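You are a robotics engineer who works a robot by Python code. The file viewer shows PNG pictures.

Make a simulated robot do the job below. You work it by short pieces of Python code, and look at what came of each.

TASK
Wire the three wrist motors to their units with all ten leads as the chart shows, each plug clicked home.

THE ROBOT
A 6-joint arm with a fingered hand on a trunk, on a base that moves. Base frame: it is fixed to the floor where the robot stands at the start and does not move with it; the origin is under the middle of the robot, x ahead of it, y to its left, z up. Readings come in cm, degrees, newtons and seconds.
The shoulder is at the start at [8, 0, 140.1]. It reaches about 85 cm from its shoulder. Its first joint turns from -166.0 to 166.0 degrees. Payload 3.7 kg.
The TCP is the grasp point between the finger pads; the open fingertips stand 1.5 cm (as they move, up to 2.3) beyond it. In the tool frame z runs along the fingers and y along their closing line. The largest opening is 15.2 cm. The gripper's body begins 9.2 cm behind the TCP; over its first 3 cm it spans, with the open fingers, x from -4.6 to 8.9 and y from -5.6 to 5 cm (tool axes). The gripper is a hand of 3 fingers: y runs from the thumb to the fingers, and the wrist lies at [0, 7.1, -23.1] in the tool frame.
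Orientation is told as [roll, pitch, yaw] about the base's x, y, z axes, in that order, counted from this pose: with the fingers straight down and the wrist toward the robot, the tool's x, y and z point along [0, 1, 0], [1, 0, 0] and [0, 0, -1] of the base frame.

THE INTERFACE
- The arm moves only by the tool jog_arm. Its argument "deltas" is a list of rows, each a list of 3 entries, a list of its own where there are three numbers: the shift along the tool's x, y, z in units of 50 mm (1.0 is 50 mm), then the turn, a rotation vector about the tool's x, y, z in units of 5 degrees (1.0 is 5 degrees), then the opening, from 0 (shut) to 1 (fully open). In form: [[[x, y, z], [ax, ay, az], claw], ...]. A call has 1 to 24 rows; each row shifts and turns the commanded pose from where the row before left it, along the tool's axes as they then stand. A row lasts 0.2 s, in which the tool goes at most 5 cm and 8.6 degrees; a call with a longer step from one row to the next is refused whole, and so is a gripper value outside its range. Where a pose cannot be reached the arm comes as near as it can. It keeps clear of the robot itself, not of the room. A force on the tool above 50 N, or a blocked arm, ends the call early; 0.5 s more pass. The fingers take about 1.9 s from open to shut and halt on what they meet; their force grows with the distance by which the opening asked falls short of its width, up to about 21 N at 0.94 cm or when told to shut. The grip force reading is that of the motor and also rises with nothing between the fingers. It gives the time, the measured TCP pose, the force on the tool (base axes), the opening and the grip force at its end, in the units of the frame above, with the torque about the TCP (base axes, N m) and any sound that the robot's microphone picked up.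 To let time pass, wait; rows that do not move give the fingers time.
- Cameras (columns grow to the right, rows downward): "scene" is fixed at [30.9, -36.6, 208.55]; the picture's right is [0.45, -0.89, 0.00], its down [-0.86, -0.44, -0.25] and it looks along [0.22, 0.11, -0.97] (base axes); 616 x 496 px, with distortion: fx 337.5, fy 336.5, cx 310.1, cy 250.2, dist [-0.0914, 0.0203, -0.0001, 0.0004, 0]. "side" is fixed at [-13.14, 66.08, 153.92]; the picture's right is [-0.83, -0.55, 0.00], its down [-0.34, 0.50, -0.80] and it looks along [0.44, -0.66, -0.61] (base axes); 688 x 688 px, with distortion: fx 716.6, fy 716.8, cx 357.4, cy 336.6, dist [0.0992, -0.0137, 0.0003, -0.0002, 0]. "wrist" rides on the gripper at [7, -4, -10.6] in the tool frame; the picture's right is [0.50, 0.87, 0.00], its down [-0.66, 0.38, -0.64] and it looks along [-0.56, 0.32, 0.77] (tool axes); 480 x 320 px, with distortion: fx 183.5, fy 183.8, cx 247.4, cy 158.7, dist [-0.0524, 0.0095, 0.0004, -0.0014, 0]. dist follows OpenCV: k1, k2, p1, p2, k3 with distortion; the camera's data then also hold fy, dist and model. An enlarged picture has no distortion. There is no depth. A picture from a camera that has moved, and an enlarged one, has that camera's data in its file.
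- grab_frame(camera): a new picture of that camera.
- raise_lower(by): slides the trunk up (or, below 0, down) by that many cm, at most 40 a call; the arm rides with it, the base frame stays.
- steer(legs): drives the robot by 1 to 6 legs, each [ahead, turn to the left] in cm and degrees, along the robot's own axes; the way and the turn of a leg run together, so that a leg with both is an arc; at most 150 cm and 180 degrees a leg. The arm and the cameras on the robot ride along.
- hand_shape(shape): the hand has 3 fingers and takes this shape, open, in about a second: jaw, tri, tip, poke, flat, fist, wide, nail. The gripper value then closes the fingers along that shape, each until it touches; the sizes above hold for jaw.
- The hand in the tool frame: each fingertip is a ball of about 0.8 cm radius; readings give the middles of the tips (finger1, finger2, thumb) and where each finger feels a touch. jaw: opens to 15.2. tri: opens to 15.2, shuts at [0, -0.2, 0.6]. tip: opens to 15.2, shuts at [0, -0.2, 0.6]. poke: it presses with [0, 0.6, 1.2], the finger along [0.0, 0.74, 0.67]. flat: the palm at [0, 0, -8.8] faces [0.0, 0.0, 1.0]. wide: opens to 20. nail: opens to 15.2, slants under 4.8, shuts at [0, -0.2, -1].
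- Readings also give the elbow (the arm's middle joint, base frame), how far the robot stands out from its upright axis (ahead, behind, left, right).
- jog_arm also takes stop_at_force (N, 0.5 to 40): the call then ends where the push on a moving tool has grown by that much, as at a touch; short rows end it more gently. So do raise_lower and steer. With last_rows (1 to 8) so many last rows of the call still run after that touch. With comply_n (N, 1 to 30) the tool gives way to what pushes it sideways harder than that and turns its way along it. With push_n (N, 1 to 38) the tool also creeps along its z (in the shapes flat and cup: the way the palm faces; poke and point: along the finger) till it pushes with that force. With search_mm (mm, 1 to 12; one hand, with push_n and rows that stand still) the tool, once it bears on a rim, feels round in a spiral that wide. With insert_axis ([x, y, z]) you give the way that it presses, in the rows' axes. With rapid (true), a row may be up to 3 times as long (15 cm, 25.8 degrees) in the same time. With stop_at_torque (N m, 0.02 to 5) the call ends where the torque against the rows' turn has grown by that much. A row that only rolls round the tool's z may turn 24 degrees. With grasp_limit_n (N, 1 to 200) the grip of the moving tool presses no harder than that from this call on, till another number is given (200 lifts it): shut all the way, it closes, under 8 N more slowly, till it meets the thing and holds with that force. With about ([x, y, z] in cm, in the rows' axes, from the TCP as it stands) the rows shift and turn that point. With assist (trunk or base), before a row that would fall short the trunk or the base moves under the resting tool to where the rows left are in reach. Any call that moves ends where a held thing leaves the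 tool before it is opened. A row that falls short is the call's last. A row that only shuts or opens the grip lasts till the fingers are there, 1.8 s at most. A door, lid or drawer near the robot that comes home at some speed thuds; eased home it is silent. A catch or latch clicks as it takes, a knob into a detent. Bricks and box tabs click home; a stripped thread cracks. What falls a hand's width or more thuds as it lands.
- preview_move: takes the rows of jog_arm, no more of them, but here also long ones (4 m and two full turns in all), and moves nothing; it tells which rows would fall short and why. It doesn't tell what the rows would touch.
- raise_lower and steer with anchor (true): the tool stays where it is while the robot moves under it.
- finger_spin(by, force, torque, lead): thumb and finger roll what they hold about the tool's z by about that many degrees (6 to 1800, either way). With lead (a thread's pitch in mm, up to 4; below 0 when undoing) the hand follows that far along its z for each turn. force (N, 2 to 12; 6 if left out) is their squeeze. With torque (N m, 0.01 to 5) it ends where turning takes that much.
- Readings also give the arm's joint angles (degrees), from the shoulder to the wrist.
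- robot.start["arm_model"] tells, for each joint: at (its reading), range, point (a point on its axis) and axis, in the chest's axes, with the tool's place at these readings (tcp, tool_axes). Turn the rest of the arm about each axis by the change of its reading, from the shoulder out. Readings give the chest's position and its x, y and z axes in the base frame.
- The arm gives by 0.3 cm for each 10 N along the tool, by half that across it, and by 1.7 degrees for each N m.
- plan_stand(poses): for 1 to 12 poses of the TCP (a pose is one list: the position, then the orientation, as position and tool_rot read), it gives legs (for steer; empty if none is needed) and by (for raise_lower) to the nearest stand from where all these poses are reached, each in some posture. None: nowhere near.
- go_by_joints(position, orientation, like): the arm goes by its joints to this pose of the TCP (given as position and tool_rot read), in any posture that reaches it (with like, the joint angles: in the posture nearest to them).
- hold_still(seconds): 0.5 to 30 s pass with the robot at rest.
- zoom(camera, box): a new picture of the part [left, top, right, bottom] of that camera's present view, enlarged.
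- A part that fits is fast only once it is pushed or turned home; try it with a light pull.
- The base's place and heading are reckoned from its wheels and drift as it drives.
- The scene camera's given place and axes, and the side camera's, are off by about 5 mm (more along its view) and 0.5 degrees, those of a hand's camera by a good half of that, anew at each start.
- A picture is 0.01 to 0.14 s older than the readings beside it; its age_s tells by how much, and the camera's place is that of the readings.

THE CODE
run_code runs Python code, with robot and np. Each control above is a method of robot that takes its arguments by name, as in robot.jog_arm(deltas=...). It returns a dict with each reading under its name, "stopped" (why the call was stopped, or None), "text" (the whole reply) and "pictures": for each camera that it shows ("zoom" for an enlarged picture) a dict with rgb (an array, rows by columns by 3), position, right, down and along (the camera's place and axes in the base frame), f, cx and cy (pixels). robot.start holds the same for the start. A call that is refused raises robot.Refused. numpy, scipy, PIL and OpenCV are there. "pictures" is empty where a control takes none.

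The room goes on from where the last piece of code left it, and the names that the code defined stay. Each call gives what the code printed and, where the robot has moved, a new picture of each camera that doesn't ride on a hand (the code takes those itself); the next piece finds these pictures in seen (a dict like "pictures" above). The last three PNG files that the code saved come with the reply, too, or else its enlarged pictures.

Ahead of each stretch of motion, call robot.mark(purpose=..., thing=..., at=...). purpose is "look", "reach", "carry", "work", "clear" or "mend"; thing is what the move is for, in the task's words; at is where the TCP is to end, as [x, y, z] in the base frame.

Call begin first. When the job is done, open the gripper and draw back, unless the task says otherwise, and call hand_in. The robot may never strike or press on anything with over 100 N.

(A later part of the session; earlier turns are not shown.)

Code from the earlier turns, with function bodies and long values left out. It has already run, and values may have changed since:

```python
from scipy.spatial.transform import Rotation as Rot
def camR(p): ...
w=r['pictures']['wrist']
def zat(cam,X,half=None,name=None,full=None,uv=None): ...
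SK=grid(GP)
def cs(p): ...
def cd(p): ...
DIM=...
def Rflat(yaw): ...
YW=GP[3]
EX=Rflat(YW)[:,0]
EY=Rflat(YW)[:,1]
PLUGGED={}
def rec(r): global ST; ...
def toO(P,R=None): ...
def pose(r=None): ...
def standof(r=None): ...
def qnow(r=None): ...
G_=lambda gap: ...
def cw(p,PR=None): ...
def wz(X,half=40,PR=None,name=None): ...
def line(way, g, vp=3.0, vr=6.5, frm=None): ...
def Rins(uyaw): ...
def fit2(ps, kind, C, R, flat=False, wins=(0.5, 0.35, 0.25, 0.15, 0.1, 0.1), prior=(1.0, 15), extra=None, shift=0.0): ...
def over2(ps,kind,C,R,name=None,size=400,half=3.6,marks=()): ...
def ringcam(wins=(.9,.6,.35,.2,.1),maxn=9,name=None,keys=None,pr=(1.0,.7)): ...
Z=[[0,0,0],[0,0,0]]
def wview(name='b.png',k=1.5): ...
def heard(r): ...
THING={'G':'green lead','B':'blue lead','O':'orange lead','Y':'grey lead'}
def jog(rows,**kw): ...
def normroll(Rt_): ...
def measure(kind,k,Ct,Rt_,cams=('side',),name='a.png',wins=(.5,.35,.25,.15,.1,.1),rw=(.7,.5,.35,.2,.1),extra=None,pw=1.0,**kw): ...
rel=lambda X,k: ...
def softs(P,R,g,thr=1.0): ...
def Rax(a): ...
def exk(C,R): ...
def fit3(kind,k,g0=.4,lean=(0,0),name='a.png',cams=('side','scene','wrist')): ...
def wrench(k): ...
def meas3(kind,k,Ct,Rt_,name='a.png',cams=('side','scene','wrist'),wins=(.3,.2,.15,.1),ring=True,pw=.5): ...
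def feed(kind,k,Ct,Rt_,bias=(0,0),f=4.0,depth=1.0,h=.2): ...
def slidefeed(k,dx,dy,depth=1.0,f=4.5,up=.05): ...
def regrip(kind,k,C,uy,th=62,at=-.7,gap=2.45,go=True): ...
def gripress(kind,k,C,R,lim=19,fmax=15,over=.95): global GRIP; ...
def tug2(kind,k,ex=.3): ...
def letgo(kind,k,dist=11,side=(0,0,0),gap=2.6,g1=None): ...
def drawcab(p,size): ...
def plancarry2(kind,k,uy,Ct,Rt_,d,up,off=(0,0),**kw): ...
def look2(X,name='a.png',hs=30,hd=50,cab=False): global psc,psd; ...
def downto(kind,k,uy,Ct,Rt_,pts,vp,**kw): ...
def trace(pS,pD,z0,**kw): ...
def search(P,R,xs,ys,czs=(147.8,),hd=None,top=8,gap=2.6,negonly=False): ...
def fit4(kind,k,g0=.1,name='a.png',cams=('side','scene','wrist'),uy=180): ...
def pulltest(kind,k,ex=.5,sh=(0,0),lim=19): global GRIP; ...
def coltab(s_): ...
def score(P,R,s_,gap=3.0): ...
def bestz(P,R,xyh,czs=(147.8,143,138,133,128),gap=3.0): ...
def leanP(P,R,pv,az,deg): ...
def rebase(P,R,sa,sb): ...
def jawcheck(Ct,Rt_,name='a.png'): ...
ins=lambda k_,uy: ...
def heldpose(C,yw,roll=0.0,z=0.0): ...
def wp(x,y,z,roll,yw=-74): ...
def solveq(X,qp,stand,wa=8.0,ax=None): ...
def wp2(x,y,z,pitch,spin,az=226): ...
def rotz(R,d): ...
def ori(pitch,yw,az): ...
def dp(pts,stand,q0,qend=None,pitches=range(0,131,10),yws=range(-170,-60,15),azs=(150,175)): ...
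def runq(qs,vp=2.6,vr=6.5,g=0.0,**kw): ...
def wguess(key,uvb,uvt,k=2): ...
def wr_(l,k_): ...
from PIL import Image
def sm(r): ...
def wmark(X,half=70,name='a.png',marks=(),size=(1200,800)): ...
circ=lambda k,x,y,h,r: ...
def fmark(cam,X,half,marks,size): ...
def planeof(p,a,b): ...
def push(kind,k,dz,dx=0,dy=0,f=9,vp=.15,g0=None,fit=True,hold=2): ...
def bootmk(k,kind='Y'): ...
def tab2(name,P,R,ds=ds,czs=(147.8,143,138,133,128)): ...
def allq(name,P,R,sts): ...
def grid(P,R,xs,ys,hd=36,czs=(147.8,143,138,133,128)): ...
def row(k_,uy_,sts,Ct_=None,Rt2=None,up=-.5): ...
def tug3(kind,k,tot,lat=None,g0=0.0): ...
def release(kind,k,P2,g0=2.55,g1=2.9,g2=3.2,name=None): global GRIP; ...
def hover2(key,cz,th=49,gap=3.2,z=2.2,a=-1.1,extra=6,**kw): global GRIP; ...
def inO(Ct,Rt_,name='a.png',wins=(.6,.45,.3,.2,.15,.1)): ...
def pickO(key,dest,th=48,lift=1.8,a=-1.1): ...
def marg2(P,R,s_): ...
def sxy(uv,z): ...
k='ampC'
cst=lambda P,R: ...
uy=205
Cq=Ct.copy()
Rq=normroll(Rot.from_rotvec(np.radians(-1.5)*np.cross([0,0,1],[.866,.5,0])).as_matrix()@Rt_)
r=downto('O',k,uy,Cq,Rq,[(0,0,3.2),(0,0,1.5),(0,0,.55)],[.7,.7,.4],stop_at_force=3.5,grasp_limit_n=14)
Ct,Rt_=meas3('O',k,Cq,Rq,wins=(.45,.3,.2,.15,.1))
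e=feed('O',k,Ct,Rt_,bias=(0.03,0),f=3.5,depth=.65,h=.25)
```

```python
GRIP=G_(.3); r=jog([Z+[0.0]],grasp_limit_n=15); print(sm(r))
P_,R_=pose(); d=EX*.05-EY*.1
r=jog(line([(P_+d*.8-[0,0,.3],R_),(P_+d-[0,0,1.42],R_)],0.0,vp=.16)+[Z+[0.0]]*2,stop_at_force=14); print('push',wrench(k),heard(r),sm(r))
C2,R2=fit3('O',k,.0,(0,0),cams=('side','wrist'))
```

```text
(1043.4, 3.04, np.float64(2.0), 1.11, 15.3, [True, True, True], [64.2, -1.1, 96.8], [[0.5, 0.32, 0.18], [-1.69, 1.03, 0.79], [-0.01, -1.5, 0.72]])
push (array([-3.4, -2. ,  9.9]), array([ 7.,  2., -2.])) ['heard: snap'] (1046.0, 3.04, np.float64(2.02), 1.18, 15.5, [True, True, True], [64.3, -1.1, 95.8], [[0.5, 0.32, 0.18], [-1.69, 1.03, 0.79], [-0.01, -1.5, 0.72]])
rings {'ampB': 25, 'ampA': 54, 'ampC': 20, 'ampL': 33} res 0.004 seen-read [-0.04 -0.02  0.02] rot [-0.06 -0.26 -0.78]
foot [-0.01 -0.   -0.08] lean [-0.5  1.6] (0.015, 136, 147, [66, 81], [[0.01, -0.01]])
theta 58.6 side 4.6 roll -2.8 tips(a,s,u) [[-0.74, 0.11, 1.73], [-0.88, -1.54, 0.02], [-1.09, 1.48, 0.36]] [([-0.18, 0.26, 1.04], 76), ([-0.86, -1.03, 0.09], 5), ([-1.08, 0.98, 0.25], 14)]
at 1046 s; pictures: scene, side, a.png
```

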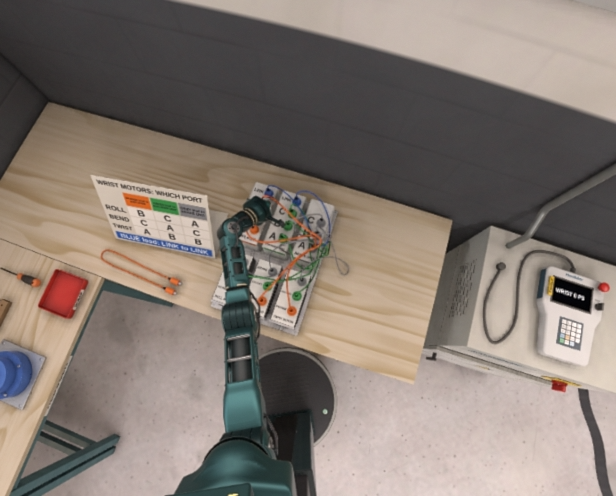

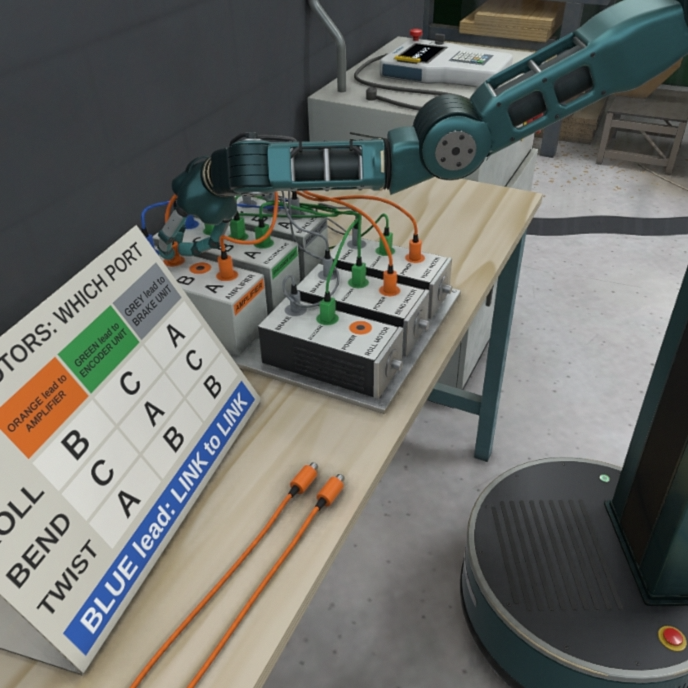

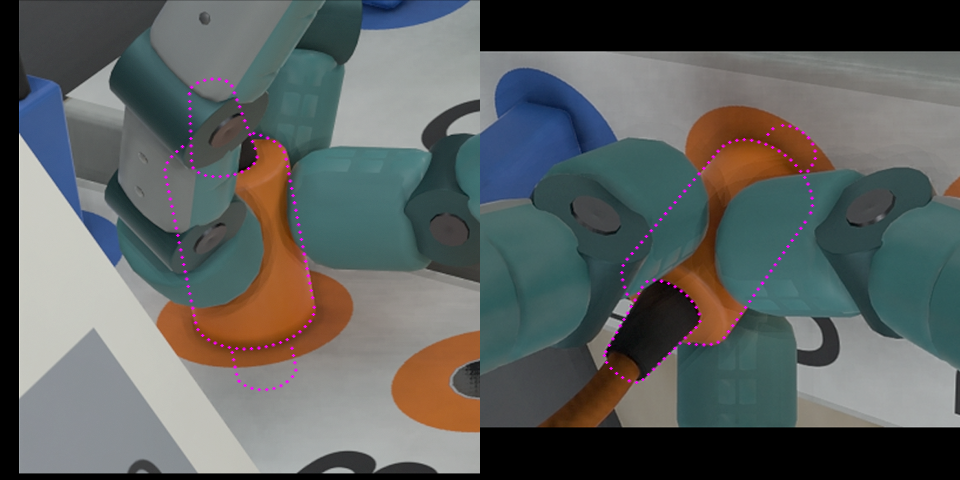

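```python
P_,R_=pose(); lat=np.array([-.05,-.05,0])
r=jog(line([(P_+lat+[0,0,.62],R_),(P_+lat+[0,0,.95],R_)],0.0,vp=[.3,.17])+[Z+[0.0]]*3); print('tug',r.get('mean force'),heard(r),sm(r))
C2,R2=fit3('O',k,-.05,(0,0),cams=('side','wrist'))
Image.fromarray(np.hstack([fmark('wrist',SK['ampL']+[0,0,.8],28,[],600),fmark('side',SK['encL']+[0,0,1],16,[],600)])).save('b.png')
```

```text
tug [-0.64, 0.15, -1.99] [] (1047.9, 3.04, np.float64(2.09), 1.17, 14.8, [True, True, True], [64.2, -1.1, 96.0], [[0.5, 0.32, 0.18], [-1.69, 1.03, 0.79], [-0.01, -1.5, 0.72]])
rings {'ampB': 27, 'ampA': 54, 'ampC': 23, 'ampL': 33} res 0.004 seen-read [ 0.12 -0.06 -0.06] rot [-0.19 -0.23 -0.72]
foot [-0.01 -0.01 -0.08] lean [-0.5  1.3] (0.016, 134, 148, [68, 80], [[0.02, -0.01]])
theta 59.3 side 4.6 roll -2.7 tips(a,s,u) [[-0.84, 0.11, 1.74], [-0.96, -1.53, 0.02], [-1.17, 1.48, 0.36]] [([-0.29, 0.21, 1.01], 78), ([-1.01, -1.06, 0.09], 5), ([-1.16, 1.02, 0.28], 15)]
at 1048 s; pictures: scene, side, a.png, b.png
```

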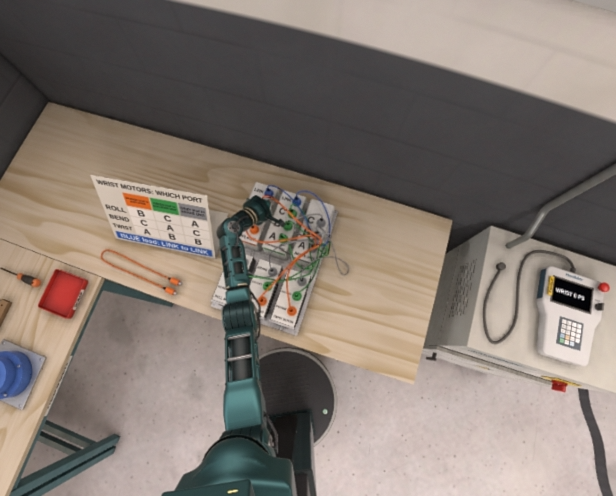

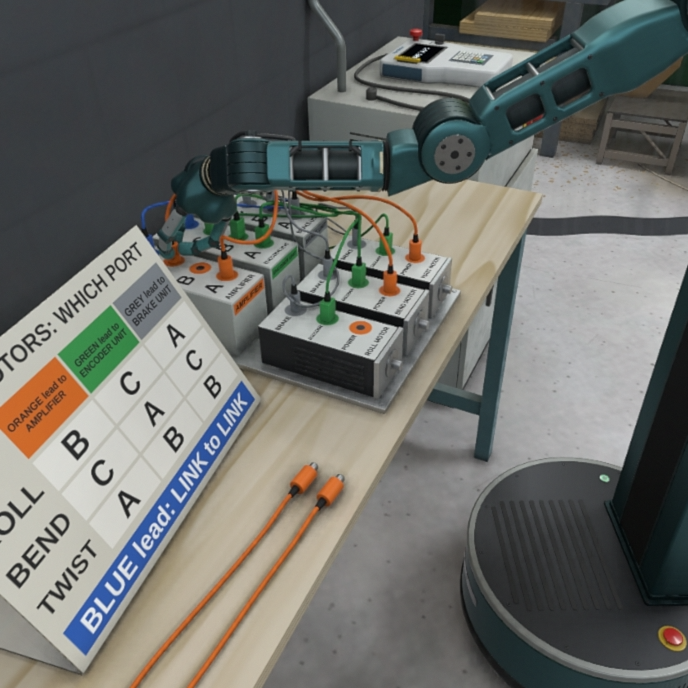

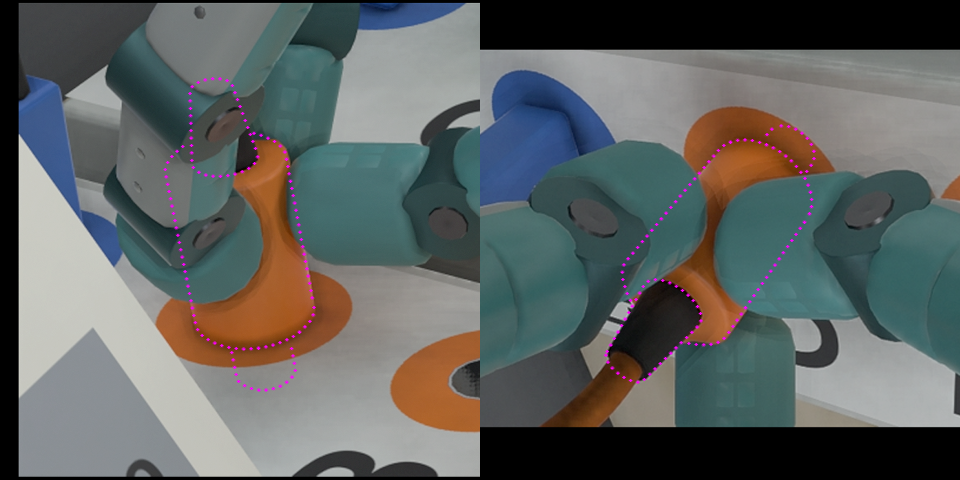

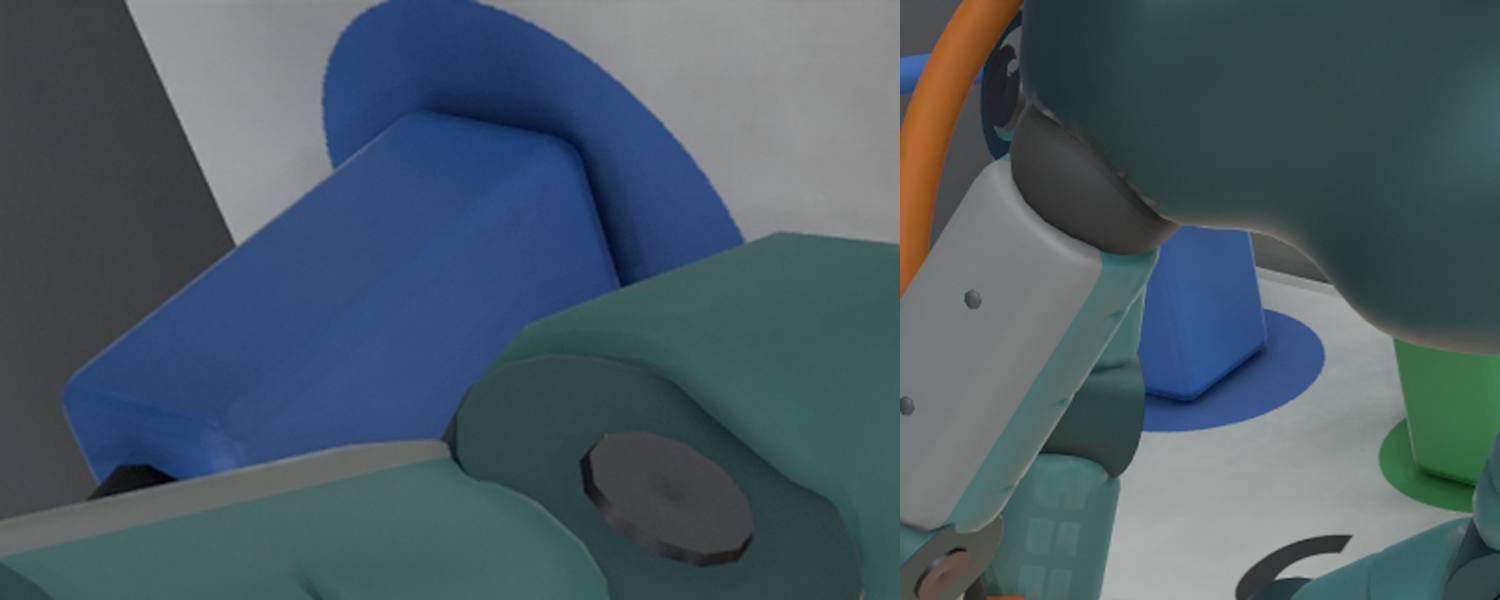

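```python
P_,R_=pose(); r=jog(line([(P_+[0,0,.28],R_)],0.0,vp=.15)+[Z+[0.0]]*3); print(r.get('mean force'),heard(r),sm(r))
C2,R2=fit3('O',k,-.05,(0,0),cams=('side','wrist'))
```

```text
[-2.16, 0.51, -7.66] [] (1049.0, 3.04, np.float64(1.94), 1.1, 14.8, [True, True, True], [64.3, -1.0, 96.0], [[0.5, 0.32, 0.18], [-1.69, 1.03, 0.79], [-0.01, -1.5, 0.72]])
rings {'ampB': 28, 'ampA': 54, 'ampC': 20, 'ampL': 33} res 0.004 seen-read [-0.11 -0.04  0.02] rot [-0.11 -0.36 -0.81]
foot [-0.01 -0.   -0.07] lean [0.5 1. ] (0.014, 132, 145, [68, 77], [[0.01, -0.0]])
theta 58.7 side 5.2 roll -3.1 tips(a,s,u) [[-0.87, 0.1, 1.74], [-0.99, -1.53, 0.02], [-1.23, 1.47, 0.38]] [([-0.31, 0.28, 1.0], 74), ([-1.02, -0.96, 0.15], 9), ([-1.21, 0.97, 0.32], 19)]
at 1049 s; pictures: scene, side, a.png
```

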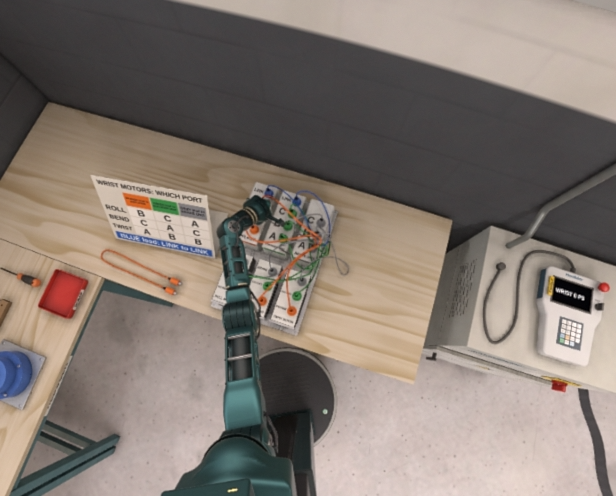

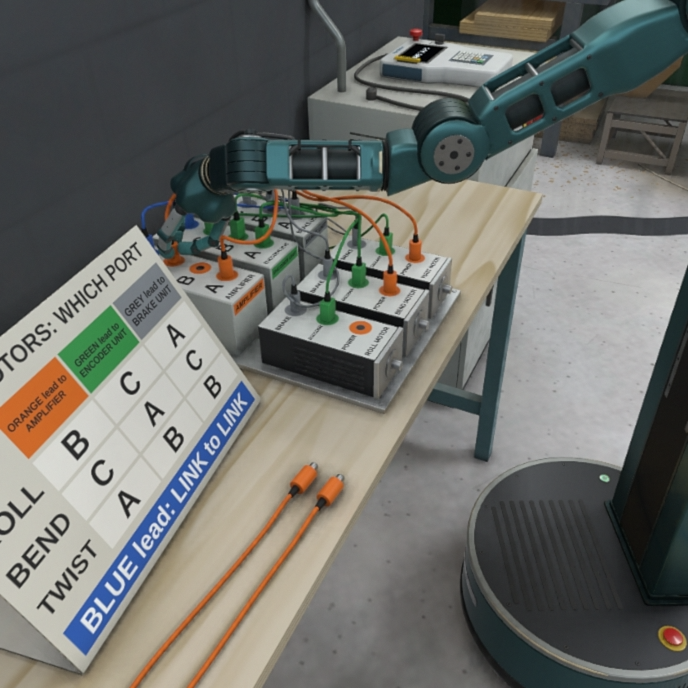

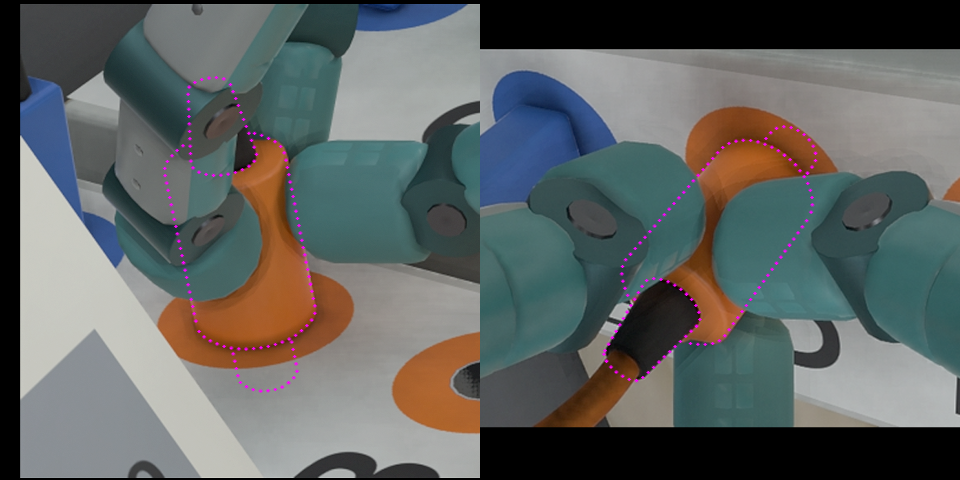

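```python
PLUGGED['ampC']='O'
def wzc(X,half,pc):
    p0=cw(w); p=cw(wz(X,half=half)); Rr=camR(pc).T@camR(p0); q=dict(p)
    for n in ('right','down','along'): q[n]=Rr@np.array(p[n])
    q['position']=np.array(pc['position'])+Rr@(np.array(p['position'])-np.array(p0['position'])); return q
def gapfit(kind,k,cams=('wrist',),name='a.png',g0=.1,half=45,keys=None,uy=180):
    D=DIM[kind]; Pv,Rv,pc=ringcam(wins=(.3,.2,.1,.07),keys=keys); C=SK[k]+[0,0,g0+D['L']/2]
    ps=[{'side':lambda:cd(zat('side',C,half=26)),'scene':lambda:cs(zat('scene',C,half=17)),'wrist':lambda:wzc(C,half,pc)}[c]() for c in cams]
    def exk(C,R):
        X=C+R[:,0]*((C[2]-SK[k][2]+.25)/-R[2,0]); return (X-SK[k])[:2]/.03
    C2,R2,q=fit2(ps,kind,C,Rins(YW+uy),wins=(.25,.2,.15,.1,.07),shift=.04,extra=exk); over2(ps,kind,C2,R2,name,size=600,half=3.6)
    print(k,'foot',rel(C2+R2[:,0]*D['L']/2,k),'lean',np.degrees(-R2[:,0]@Rflat(YW))[:2].round(1),q); return C2,R2
C2,R2=gapfit('B','ampL',cams=('wrist','side'))
C2,R2=gapfit('B','encL',cams=('side','scene'),name='b.png')
```

```text
rings {'ampB': 28, 'ampA': 54, 'ampC': 25, 'ampL': 33} res 0.004 seen-read [-0.  0. -0.] rot [-0.16 -0.37 -0.81]
ampL foot [-0.01 -0.01  0.14] lean [-0.4 -2. ] (0.011, 99, 117, [56, 61], [[-0.02, -0.05]])
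rings {'ampB': 28, 'ampA': 54, 'ampC': 25, 'ampL': 33} res 0.004 seen-read [-0.  0. -0.] rot [-0.15 -0.37 -0.81]
encL foot [0.02 0.   0.02] lean [2.3 0.5] (0.015, 132, 141, [41, 100], [[0.01, 0.01]])
at 1049 s; pictures: a.png, b.png
```

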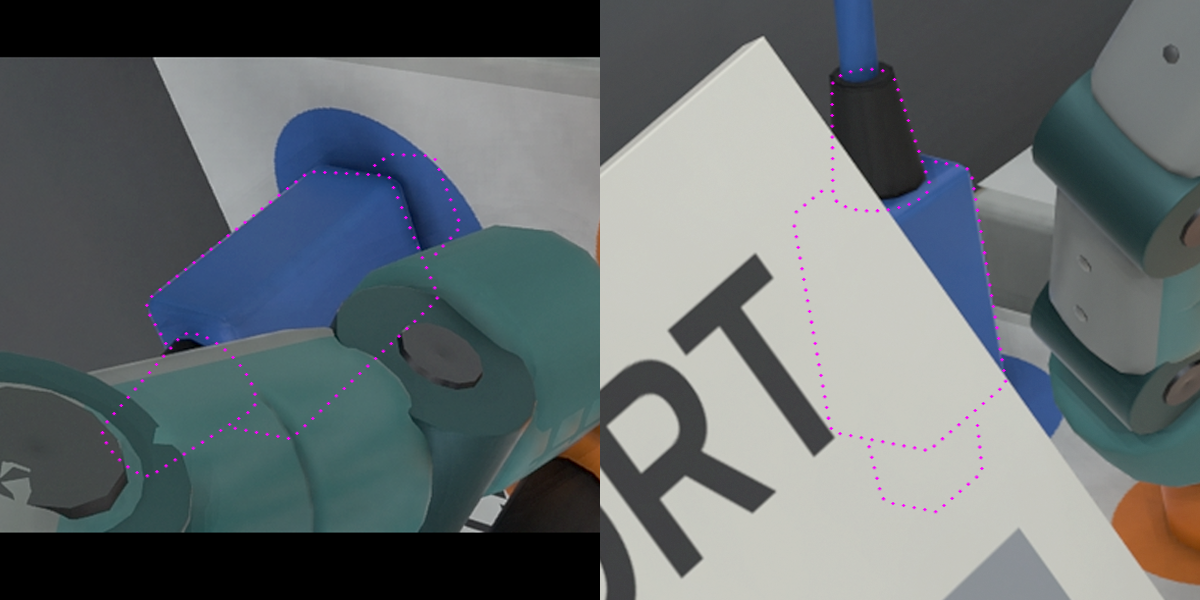

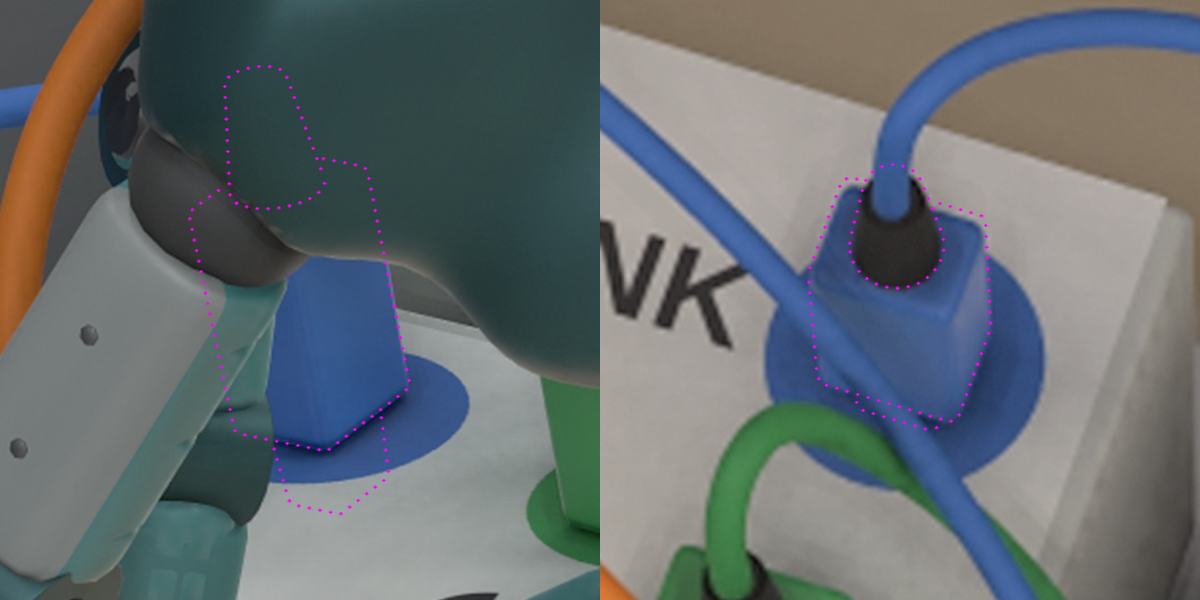

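```python
import inspect
from PIL import Image
import cv2
s=robot.grab_frame(camera='scene')['pictures']['scene']['rgb']; d=robot.grab_frame(camera='side')['pictures']['side']['rgb']; wv=robot.grab_frame(camera='wrist')['pictures']['wrist']['rgb']
Image.fromarray(s).resize((1232,992),Image.LANCZOS).save('a.png'); Image.fromarray(d).resize((1032,1032),Image.LANCZOS).save('b.png'); Image.fromarray(wv).resize((1200,800),Image.LANCZOS).save('c.png')
print(pose(),qnow(),standof(),ST['force'])
```

```text
(array([65.22, -1.31, 96.28]), array([[-0.38, -0.79,  0.48],
       [-0.84,  0.51,  0.17],
       [-0.39, -0.34, -0.86]])) [ -2.   53.6   0.   38.7 -56.7 -56.7 -86.5] (np.float64(-1.6691981098265027), np.float64(-41.090123524065355), 36.25568584929099, np.float64(133.6241875577365)) [-2.2, 1.2, -8.3]
at 1049 s; pictures: a.png, b.png, c.png
```

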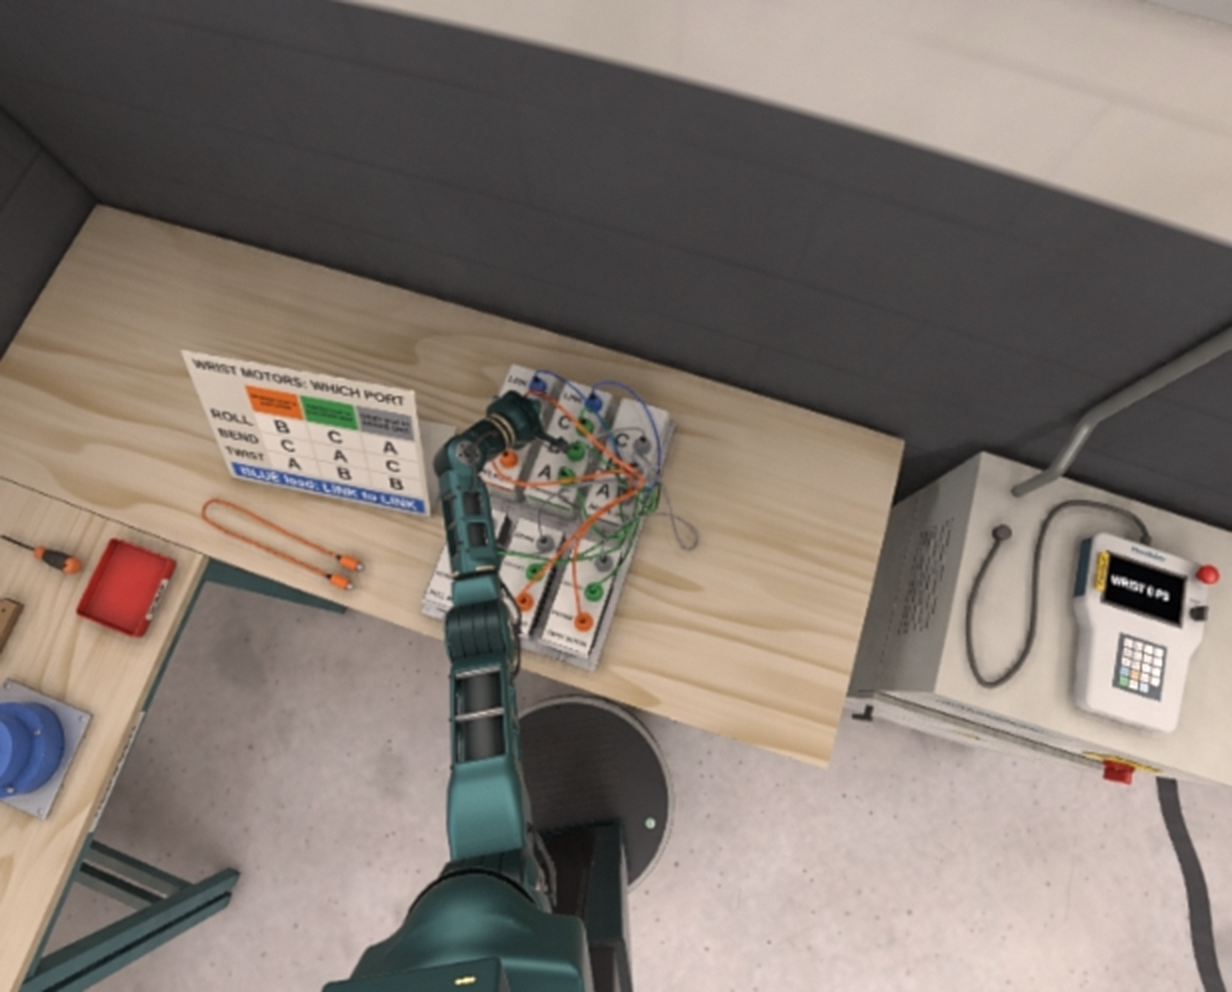

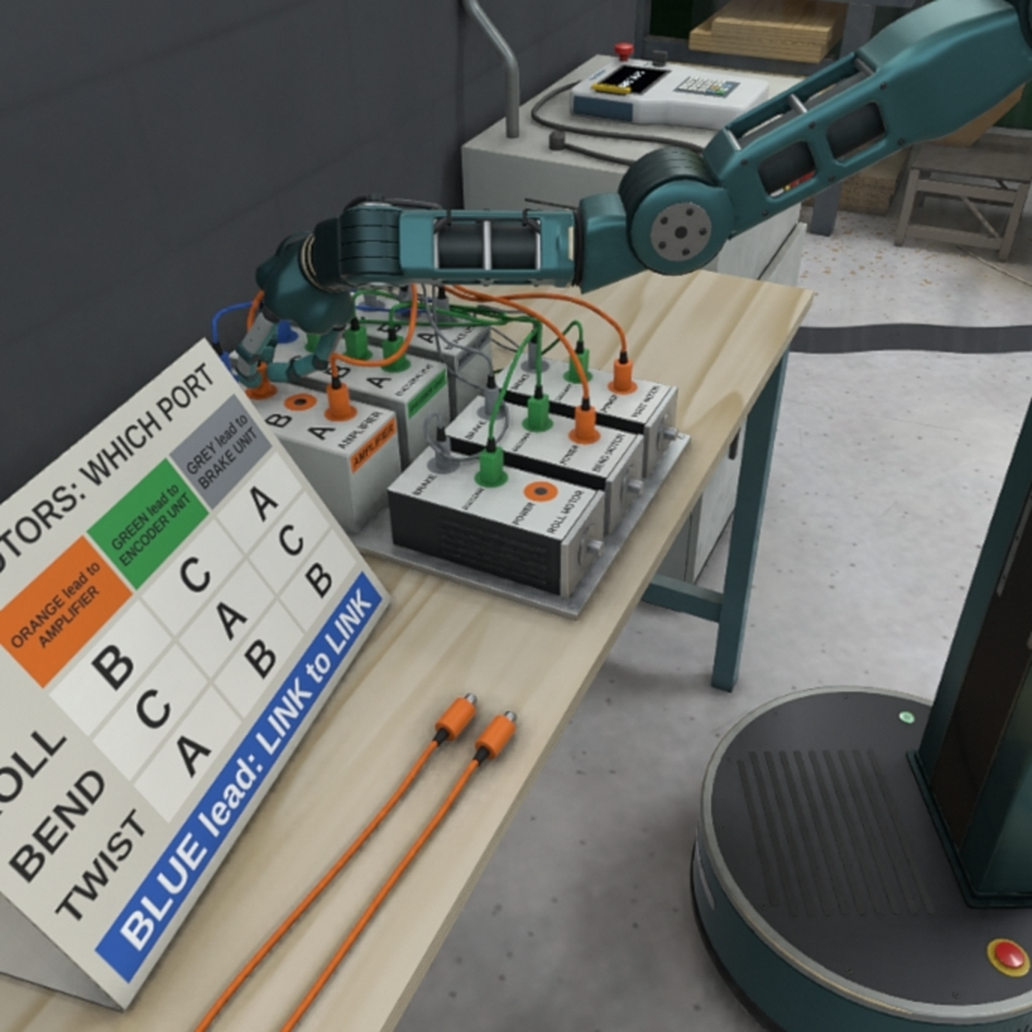

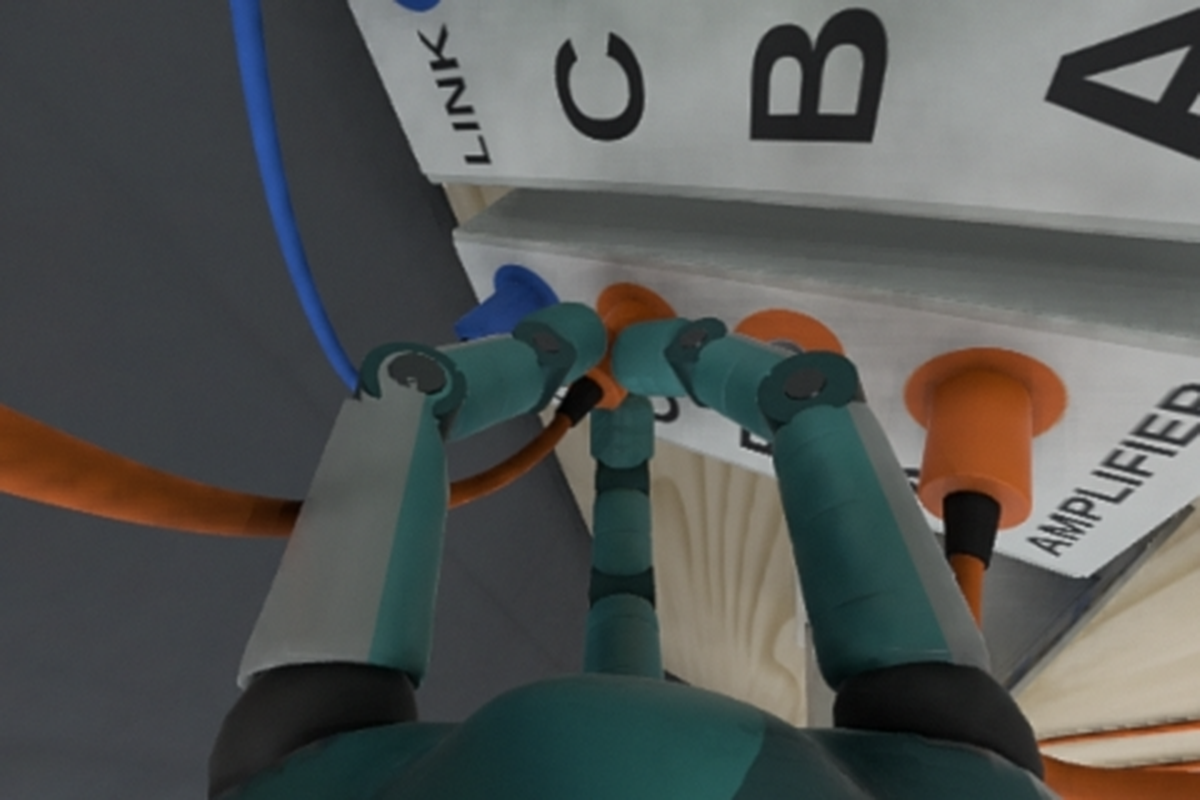

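```python
P_,R_=pose()
for nm,dv in dict(z=-R_[:,2],back=np.array([-.62,-.05,.78]),left=np.array([-.5,.1,.86]),right=np.array([-.5,-.35,.8])).items():
    print(nm)
    for t in (0,1,2,4,6,9,12):
        print('  ',t,softs(P_+dv*t,R_,3.0,.8))
look2(SK['ampC']+[0,-3,7],'a.png',hs=40,hd=70)
```

```text
z
   0 ({}, {'units': (0.1, 0), 'ampA': (1.6, 3), 'ampC': (0.1, 6)})
   1 ({}, {'units': (0.9, 0), 'ampA': (1.6, 3), 'ampC': (0.2, 6)})
   2 ({}, {'units': (1.8, 0), 'ampA': (1.8, 3), 'ampC': (0.6, 6)})
   4 ({}, {'ampA': (2.0, 1), 'ampC': (2.0, 6)})
   6 ({}, {})
   9 ({}, {})
   12 ({}, {})
back
   0 ({}, {'units': (0.1, 0), 'ampA': (1.6, 3), 'ampC': (0.1, 6)})
   1 ({}, {'units': (0.9, 0), 'ampA': (1.4, 3), 'ampC': (0.2, 12)})
   2 ({}, {'units': (1.6, 0), 'ampA': (1.4, 3), 'ampC': (0.4, 12)})
   4 ({}, {'ampA': (1.2, 1), 'ampC': (1.6, 12)})
   6 ({}, {'ampA': (1.4, 1)})
   9 ({}, {})
   12 ({}, {})
left
   0 ({}, {'units': (0.1, 0), 'ampA': (1.6, 3), 'ampC': (0.1, 6)})
   1 ({}, {'units': (0.9, 0), 'ampA': (1.3, 3), 'ampC': (0.1, 12)})
   2 ({}, {'units': (1.8, 0), 'ampA': (1.4, 3), 'ampC': (0.2, 12)})
   4 ({}, {'ampA': (1.4, 1), 'ampC': (1.4, 12)})
   6 ({}, {'ampA': (1.8, 1)})
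   9 ({}, {})
   12 ({}, {})
right
   0 ({}, {'units': (0.1, 0), 'ampA': (1.6, 3), 'ampC': (0.1, 6)})
   1 ({}, {'units': (0.9, 0), 'ampA': (1.7, 3), 'ampC': (0.1, 6)})
   2 ({}, {'units': (1.7, 0), 'ampC': (0.4, 6)})
   4 ({}, {'ampC': (1.7, 6)})
   6 ({}, {})
   9 ({}, {})
   12 ({}, {})
at 1049 s; pictures: a.png
```

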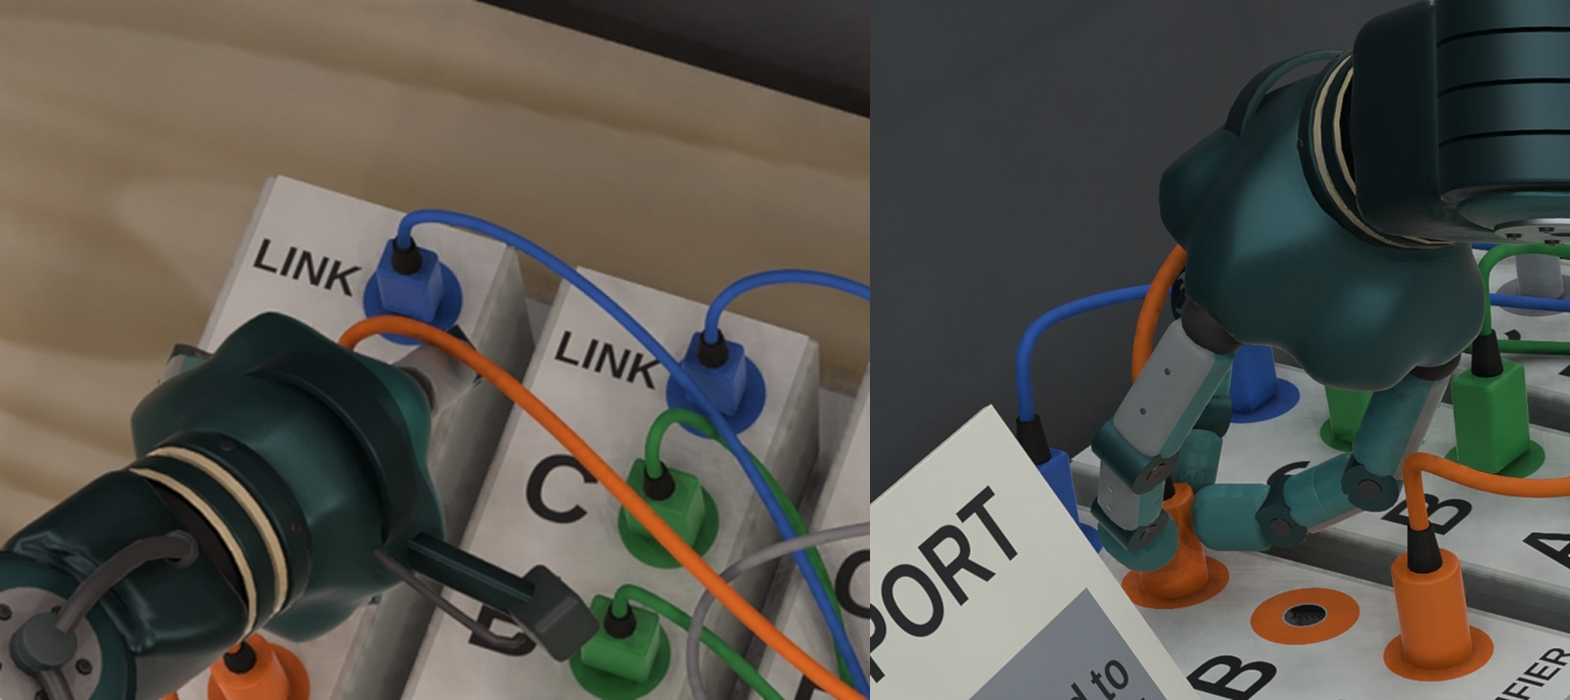

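```python
P_,R_=pose()
r=release('O','ampC',P_+np.array([-.58,-.12,.81])*8.5,name=THING['O'])
look2(SK['ampC']+[-3,-4,8],'a.png',hs=45,hd=80); wview('b.png',2)
```

```text
released [-0.1, -0.8, -1.1] [] None
at 1053 s; pictures: scene, side, a.png, b.png
```

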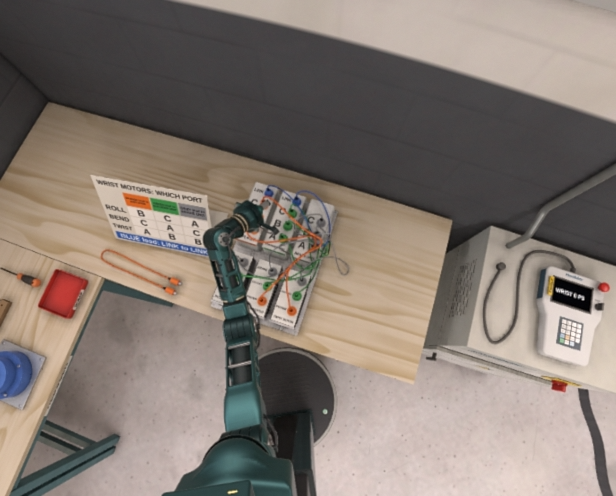

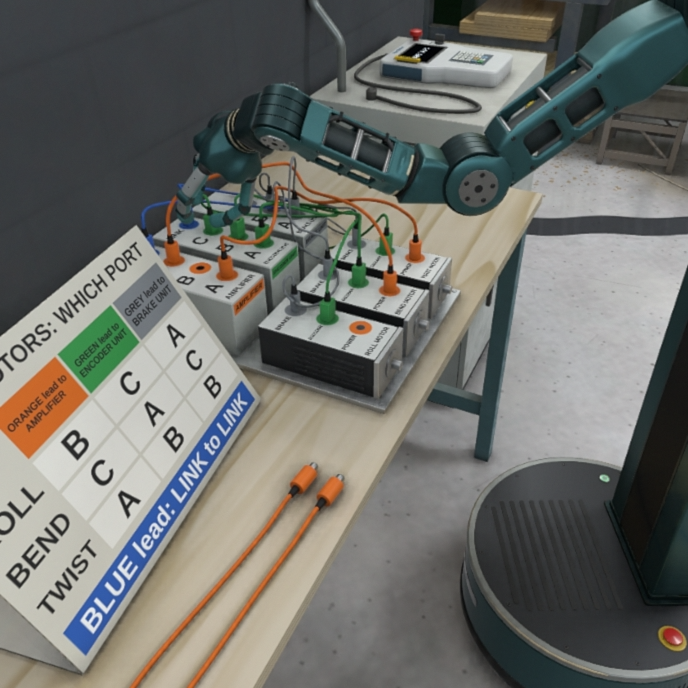

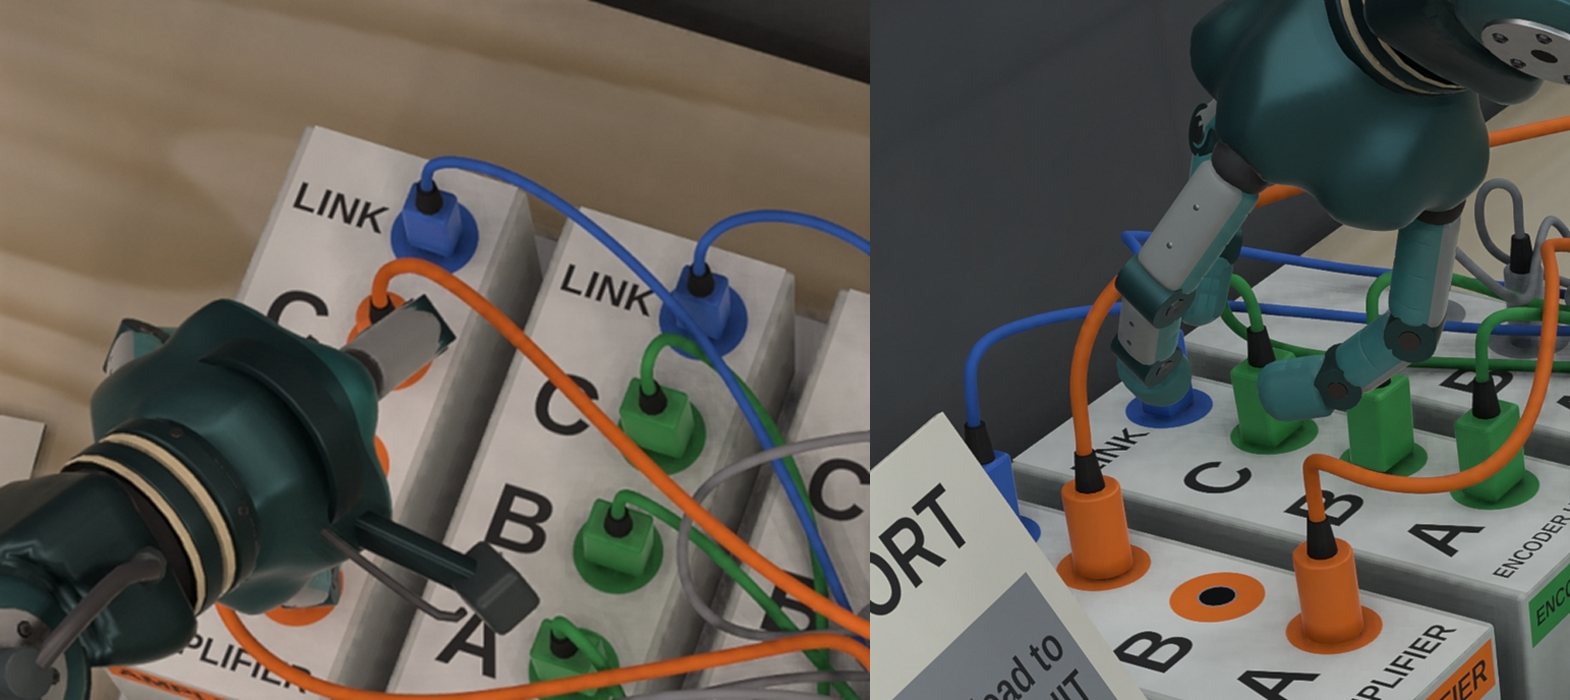

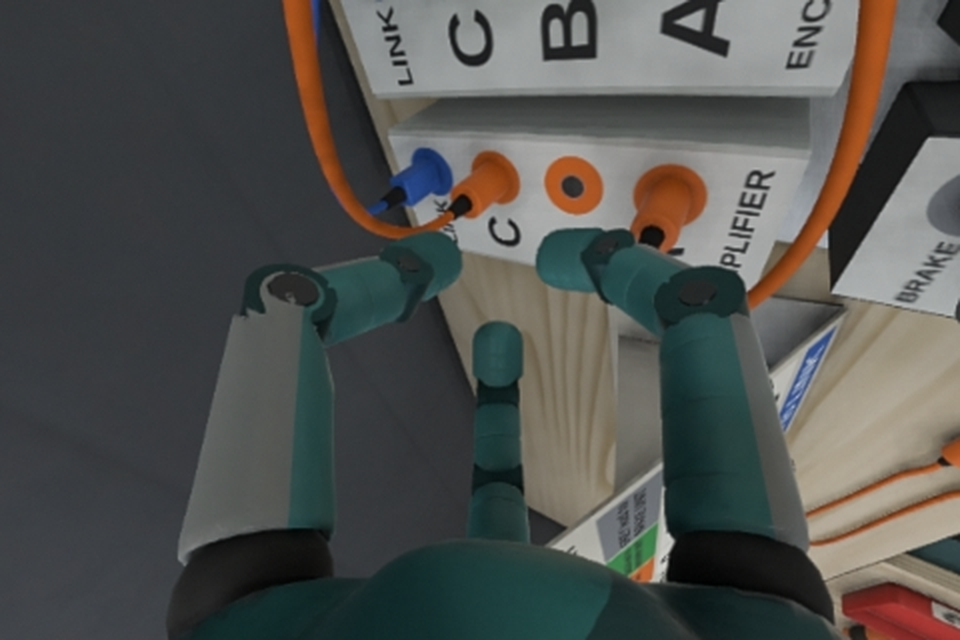

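```python
gapfit('B','ampL',name='a.png',half=30); gapfit('O','ampC',name='b.png',half=30); gapfit('O','ampA',name='c.png',half=45)
print(DIM)
```

```text
rings {'ampA': 55, 'ampB': 72, 'ampC': 56, 'ampL': 55} res 0.004 seen-read [-0.01  0.26 -0.01] rot [-0.18 -0.19 -0.81]
ampL foot [ 0.03  0.01 -0.  ] lean [4.2 0.1] (0.014, 131, 134, [134], [])
rings {'ampA': 55, 'ampB': 72, 'ampC': 56, 'ampL': 55} res 0.004 seen-read [-0.01  0.26 -0.01] rot [-0.18 -0.17 -0.8 ]
ampC foot [-0.   -0.02 -0.09] lean [ 1.9 -1. ] (0.009, 131, 131, [131], [])
rings {'ampA': 55, 'ampB': 72, 'ampC': 56, 'ampL': 55} res 0.004 seen-read [-0.01  0.26 -0.01] rot [-0.18 -0.18 -0.81]
ampA foot [-0.   -0.   -0.09] lean [-0.2  3.3] (0.012, 109, 110, [110], [])
{'O': {'rd': 1, 'L': 3.3, 'W': 2.06, 'H': 2.06, 'Lt': 1.2, 'w': 1.03, 'h': 1.1, 'Lk': 1.4, 'k1': 1.12, 'k2': 0.72}, 'Y': {'rd': 1, 'L': 3.2, 'W': 1.55, 'H': 1.55, 'Lt': 1.15, 'w': 0.65, 'h': 0.7, 'Lk': 1.4, 'k1': 1.1, 'k2': 0.72}, 'G': {'rd': 0, 'L': 3.1, 'W': 2.22, 'H': 1.6, 'Lt': 1.08, 'w': 1.5, 'h': 0.8, 'Lk': 1.4, 'k1': 1.12, 'k2': 0.72}, 'B': {'rd': 0, 'L': 3.0, 'W': 1.8, 'H': 1.42, 'Lt': 1.1, 'w': 1.1, 'h': 0.85, 'Lk': 1.4, 'k1': 1.12, 'k2': 0.72}}
at 1053 s; pictures: a.png, b.png, c.png
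```

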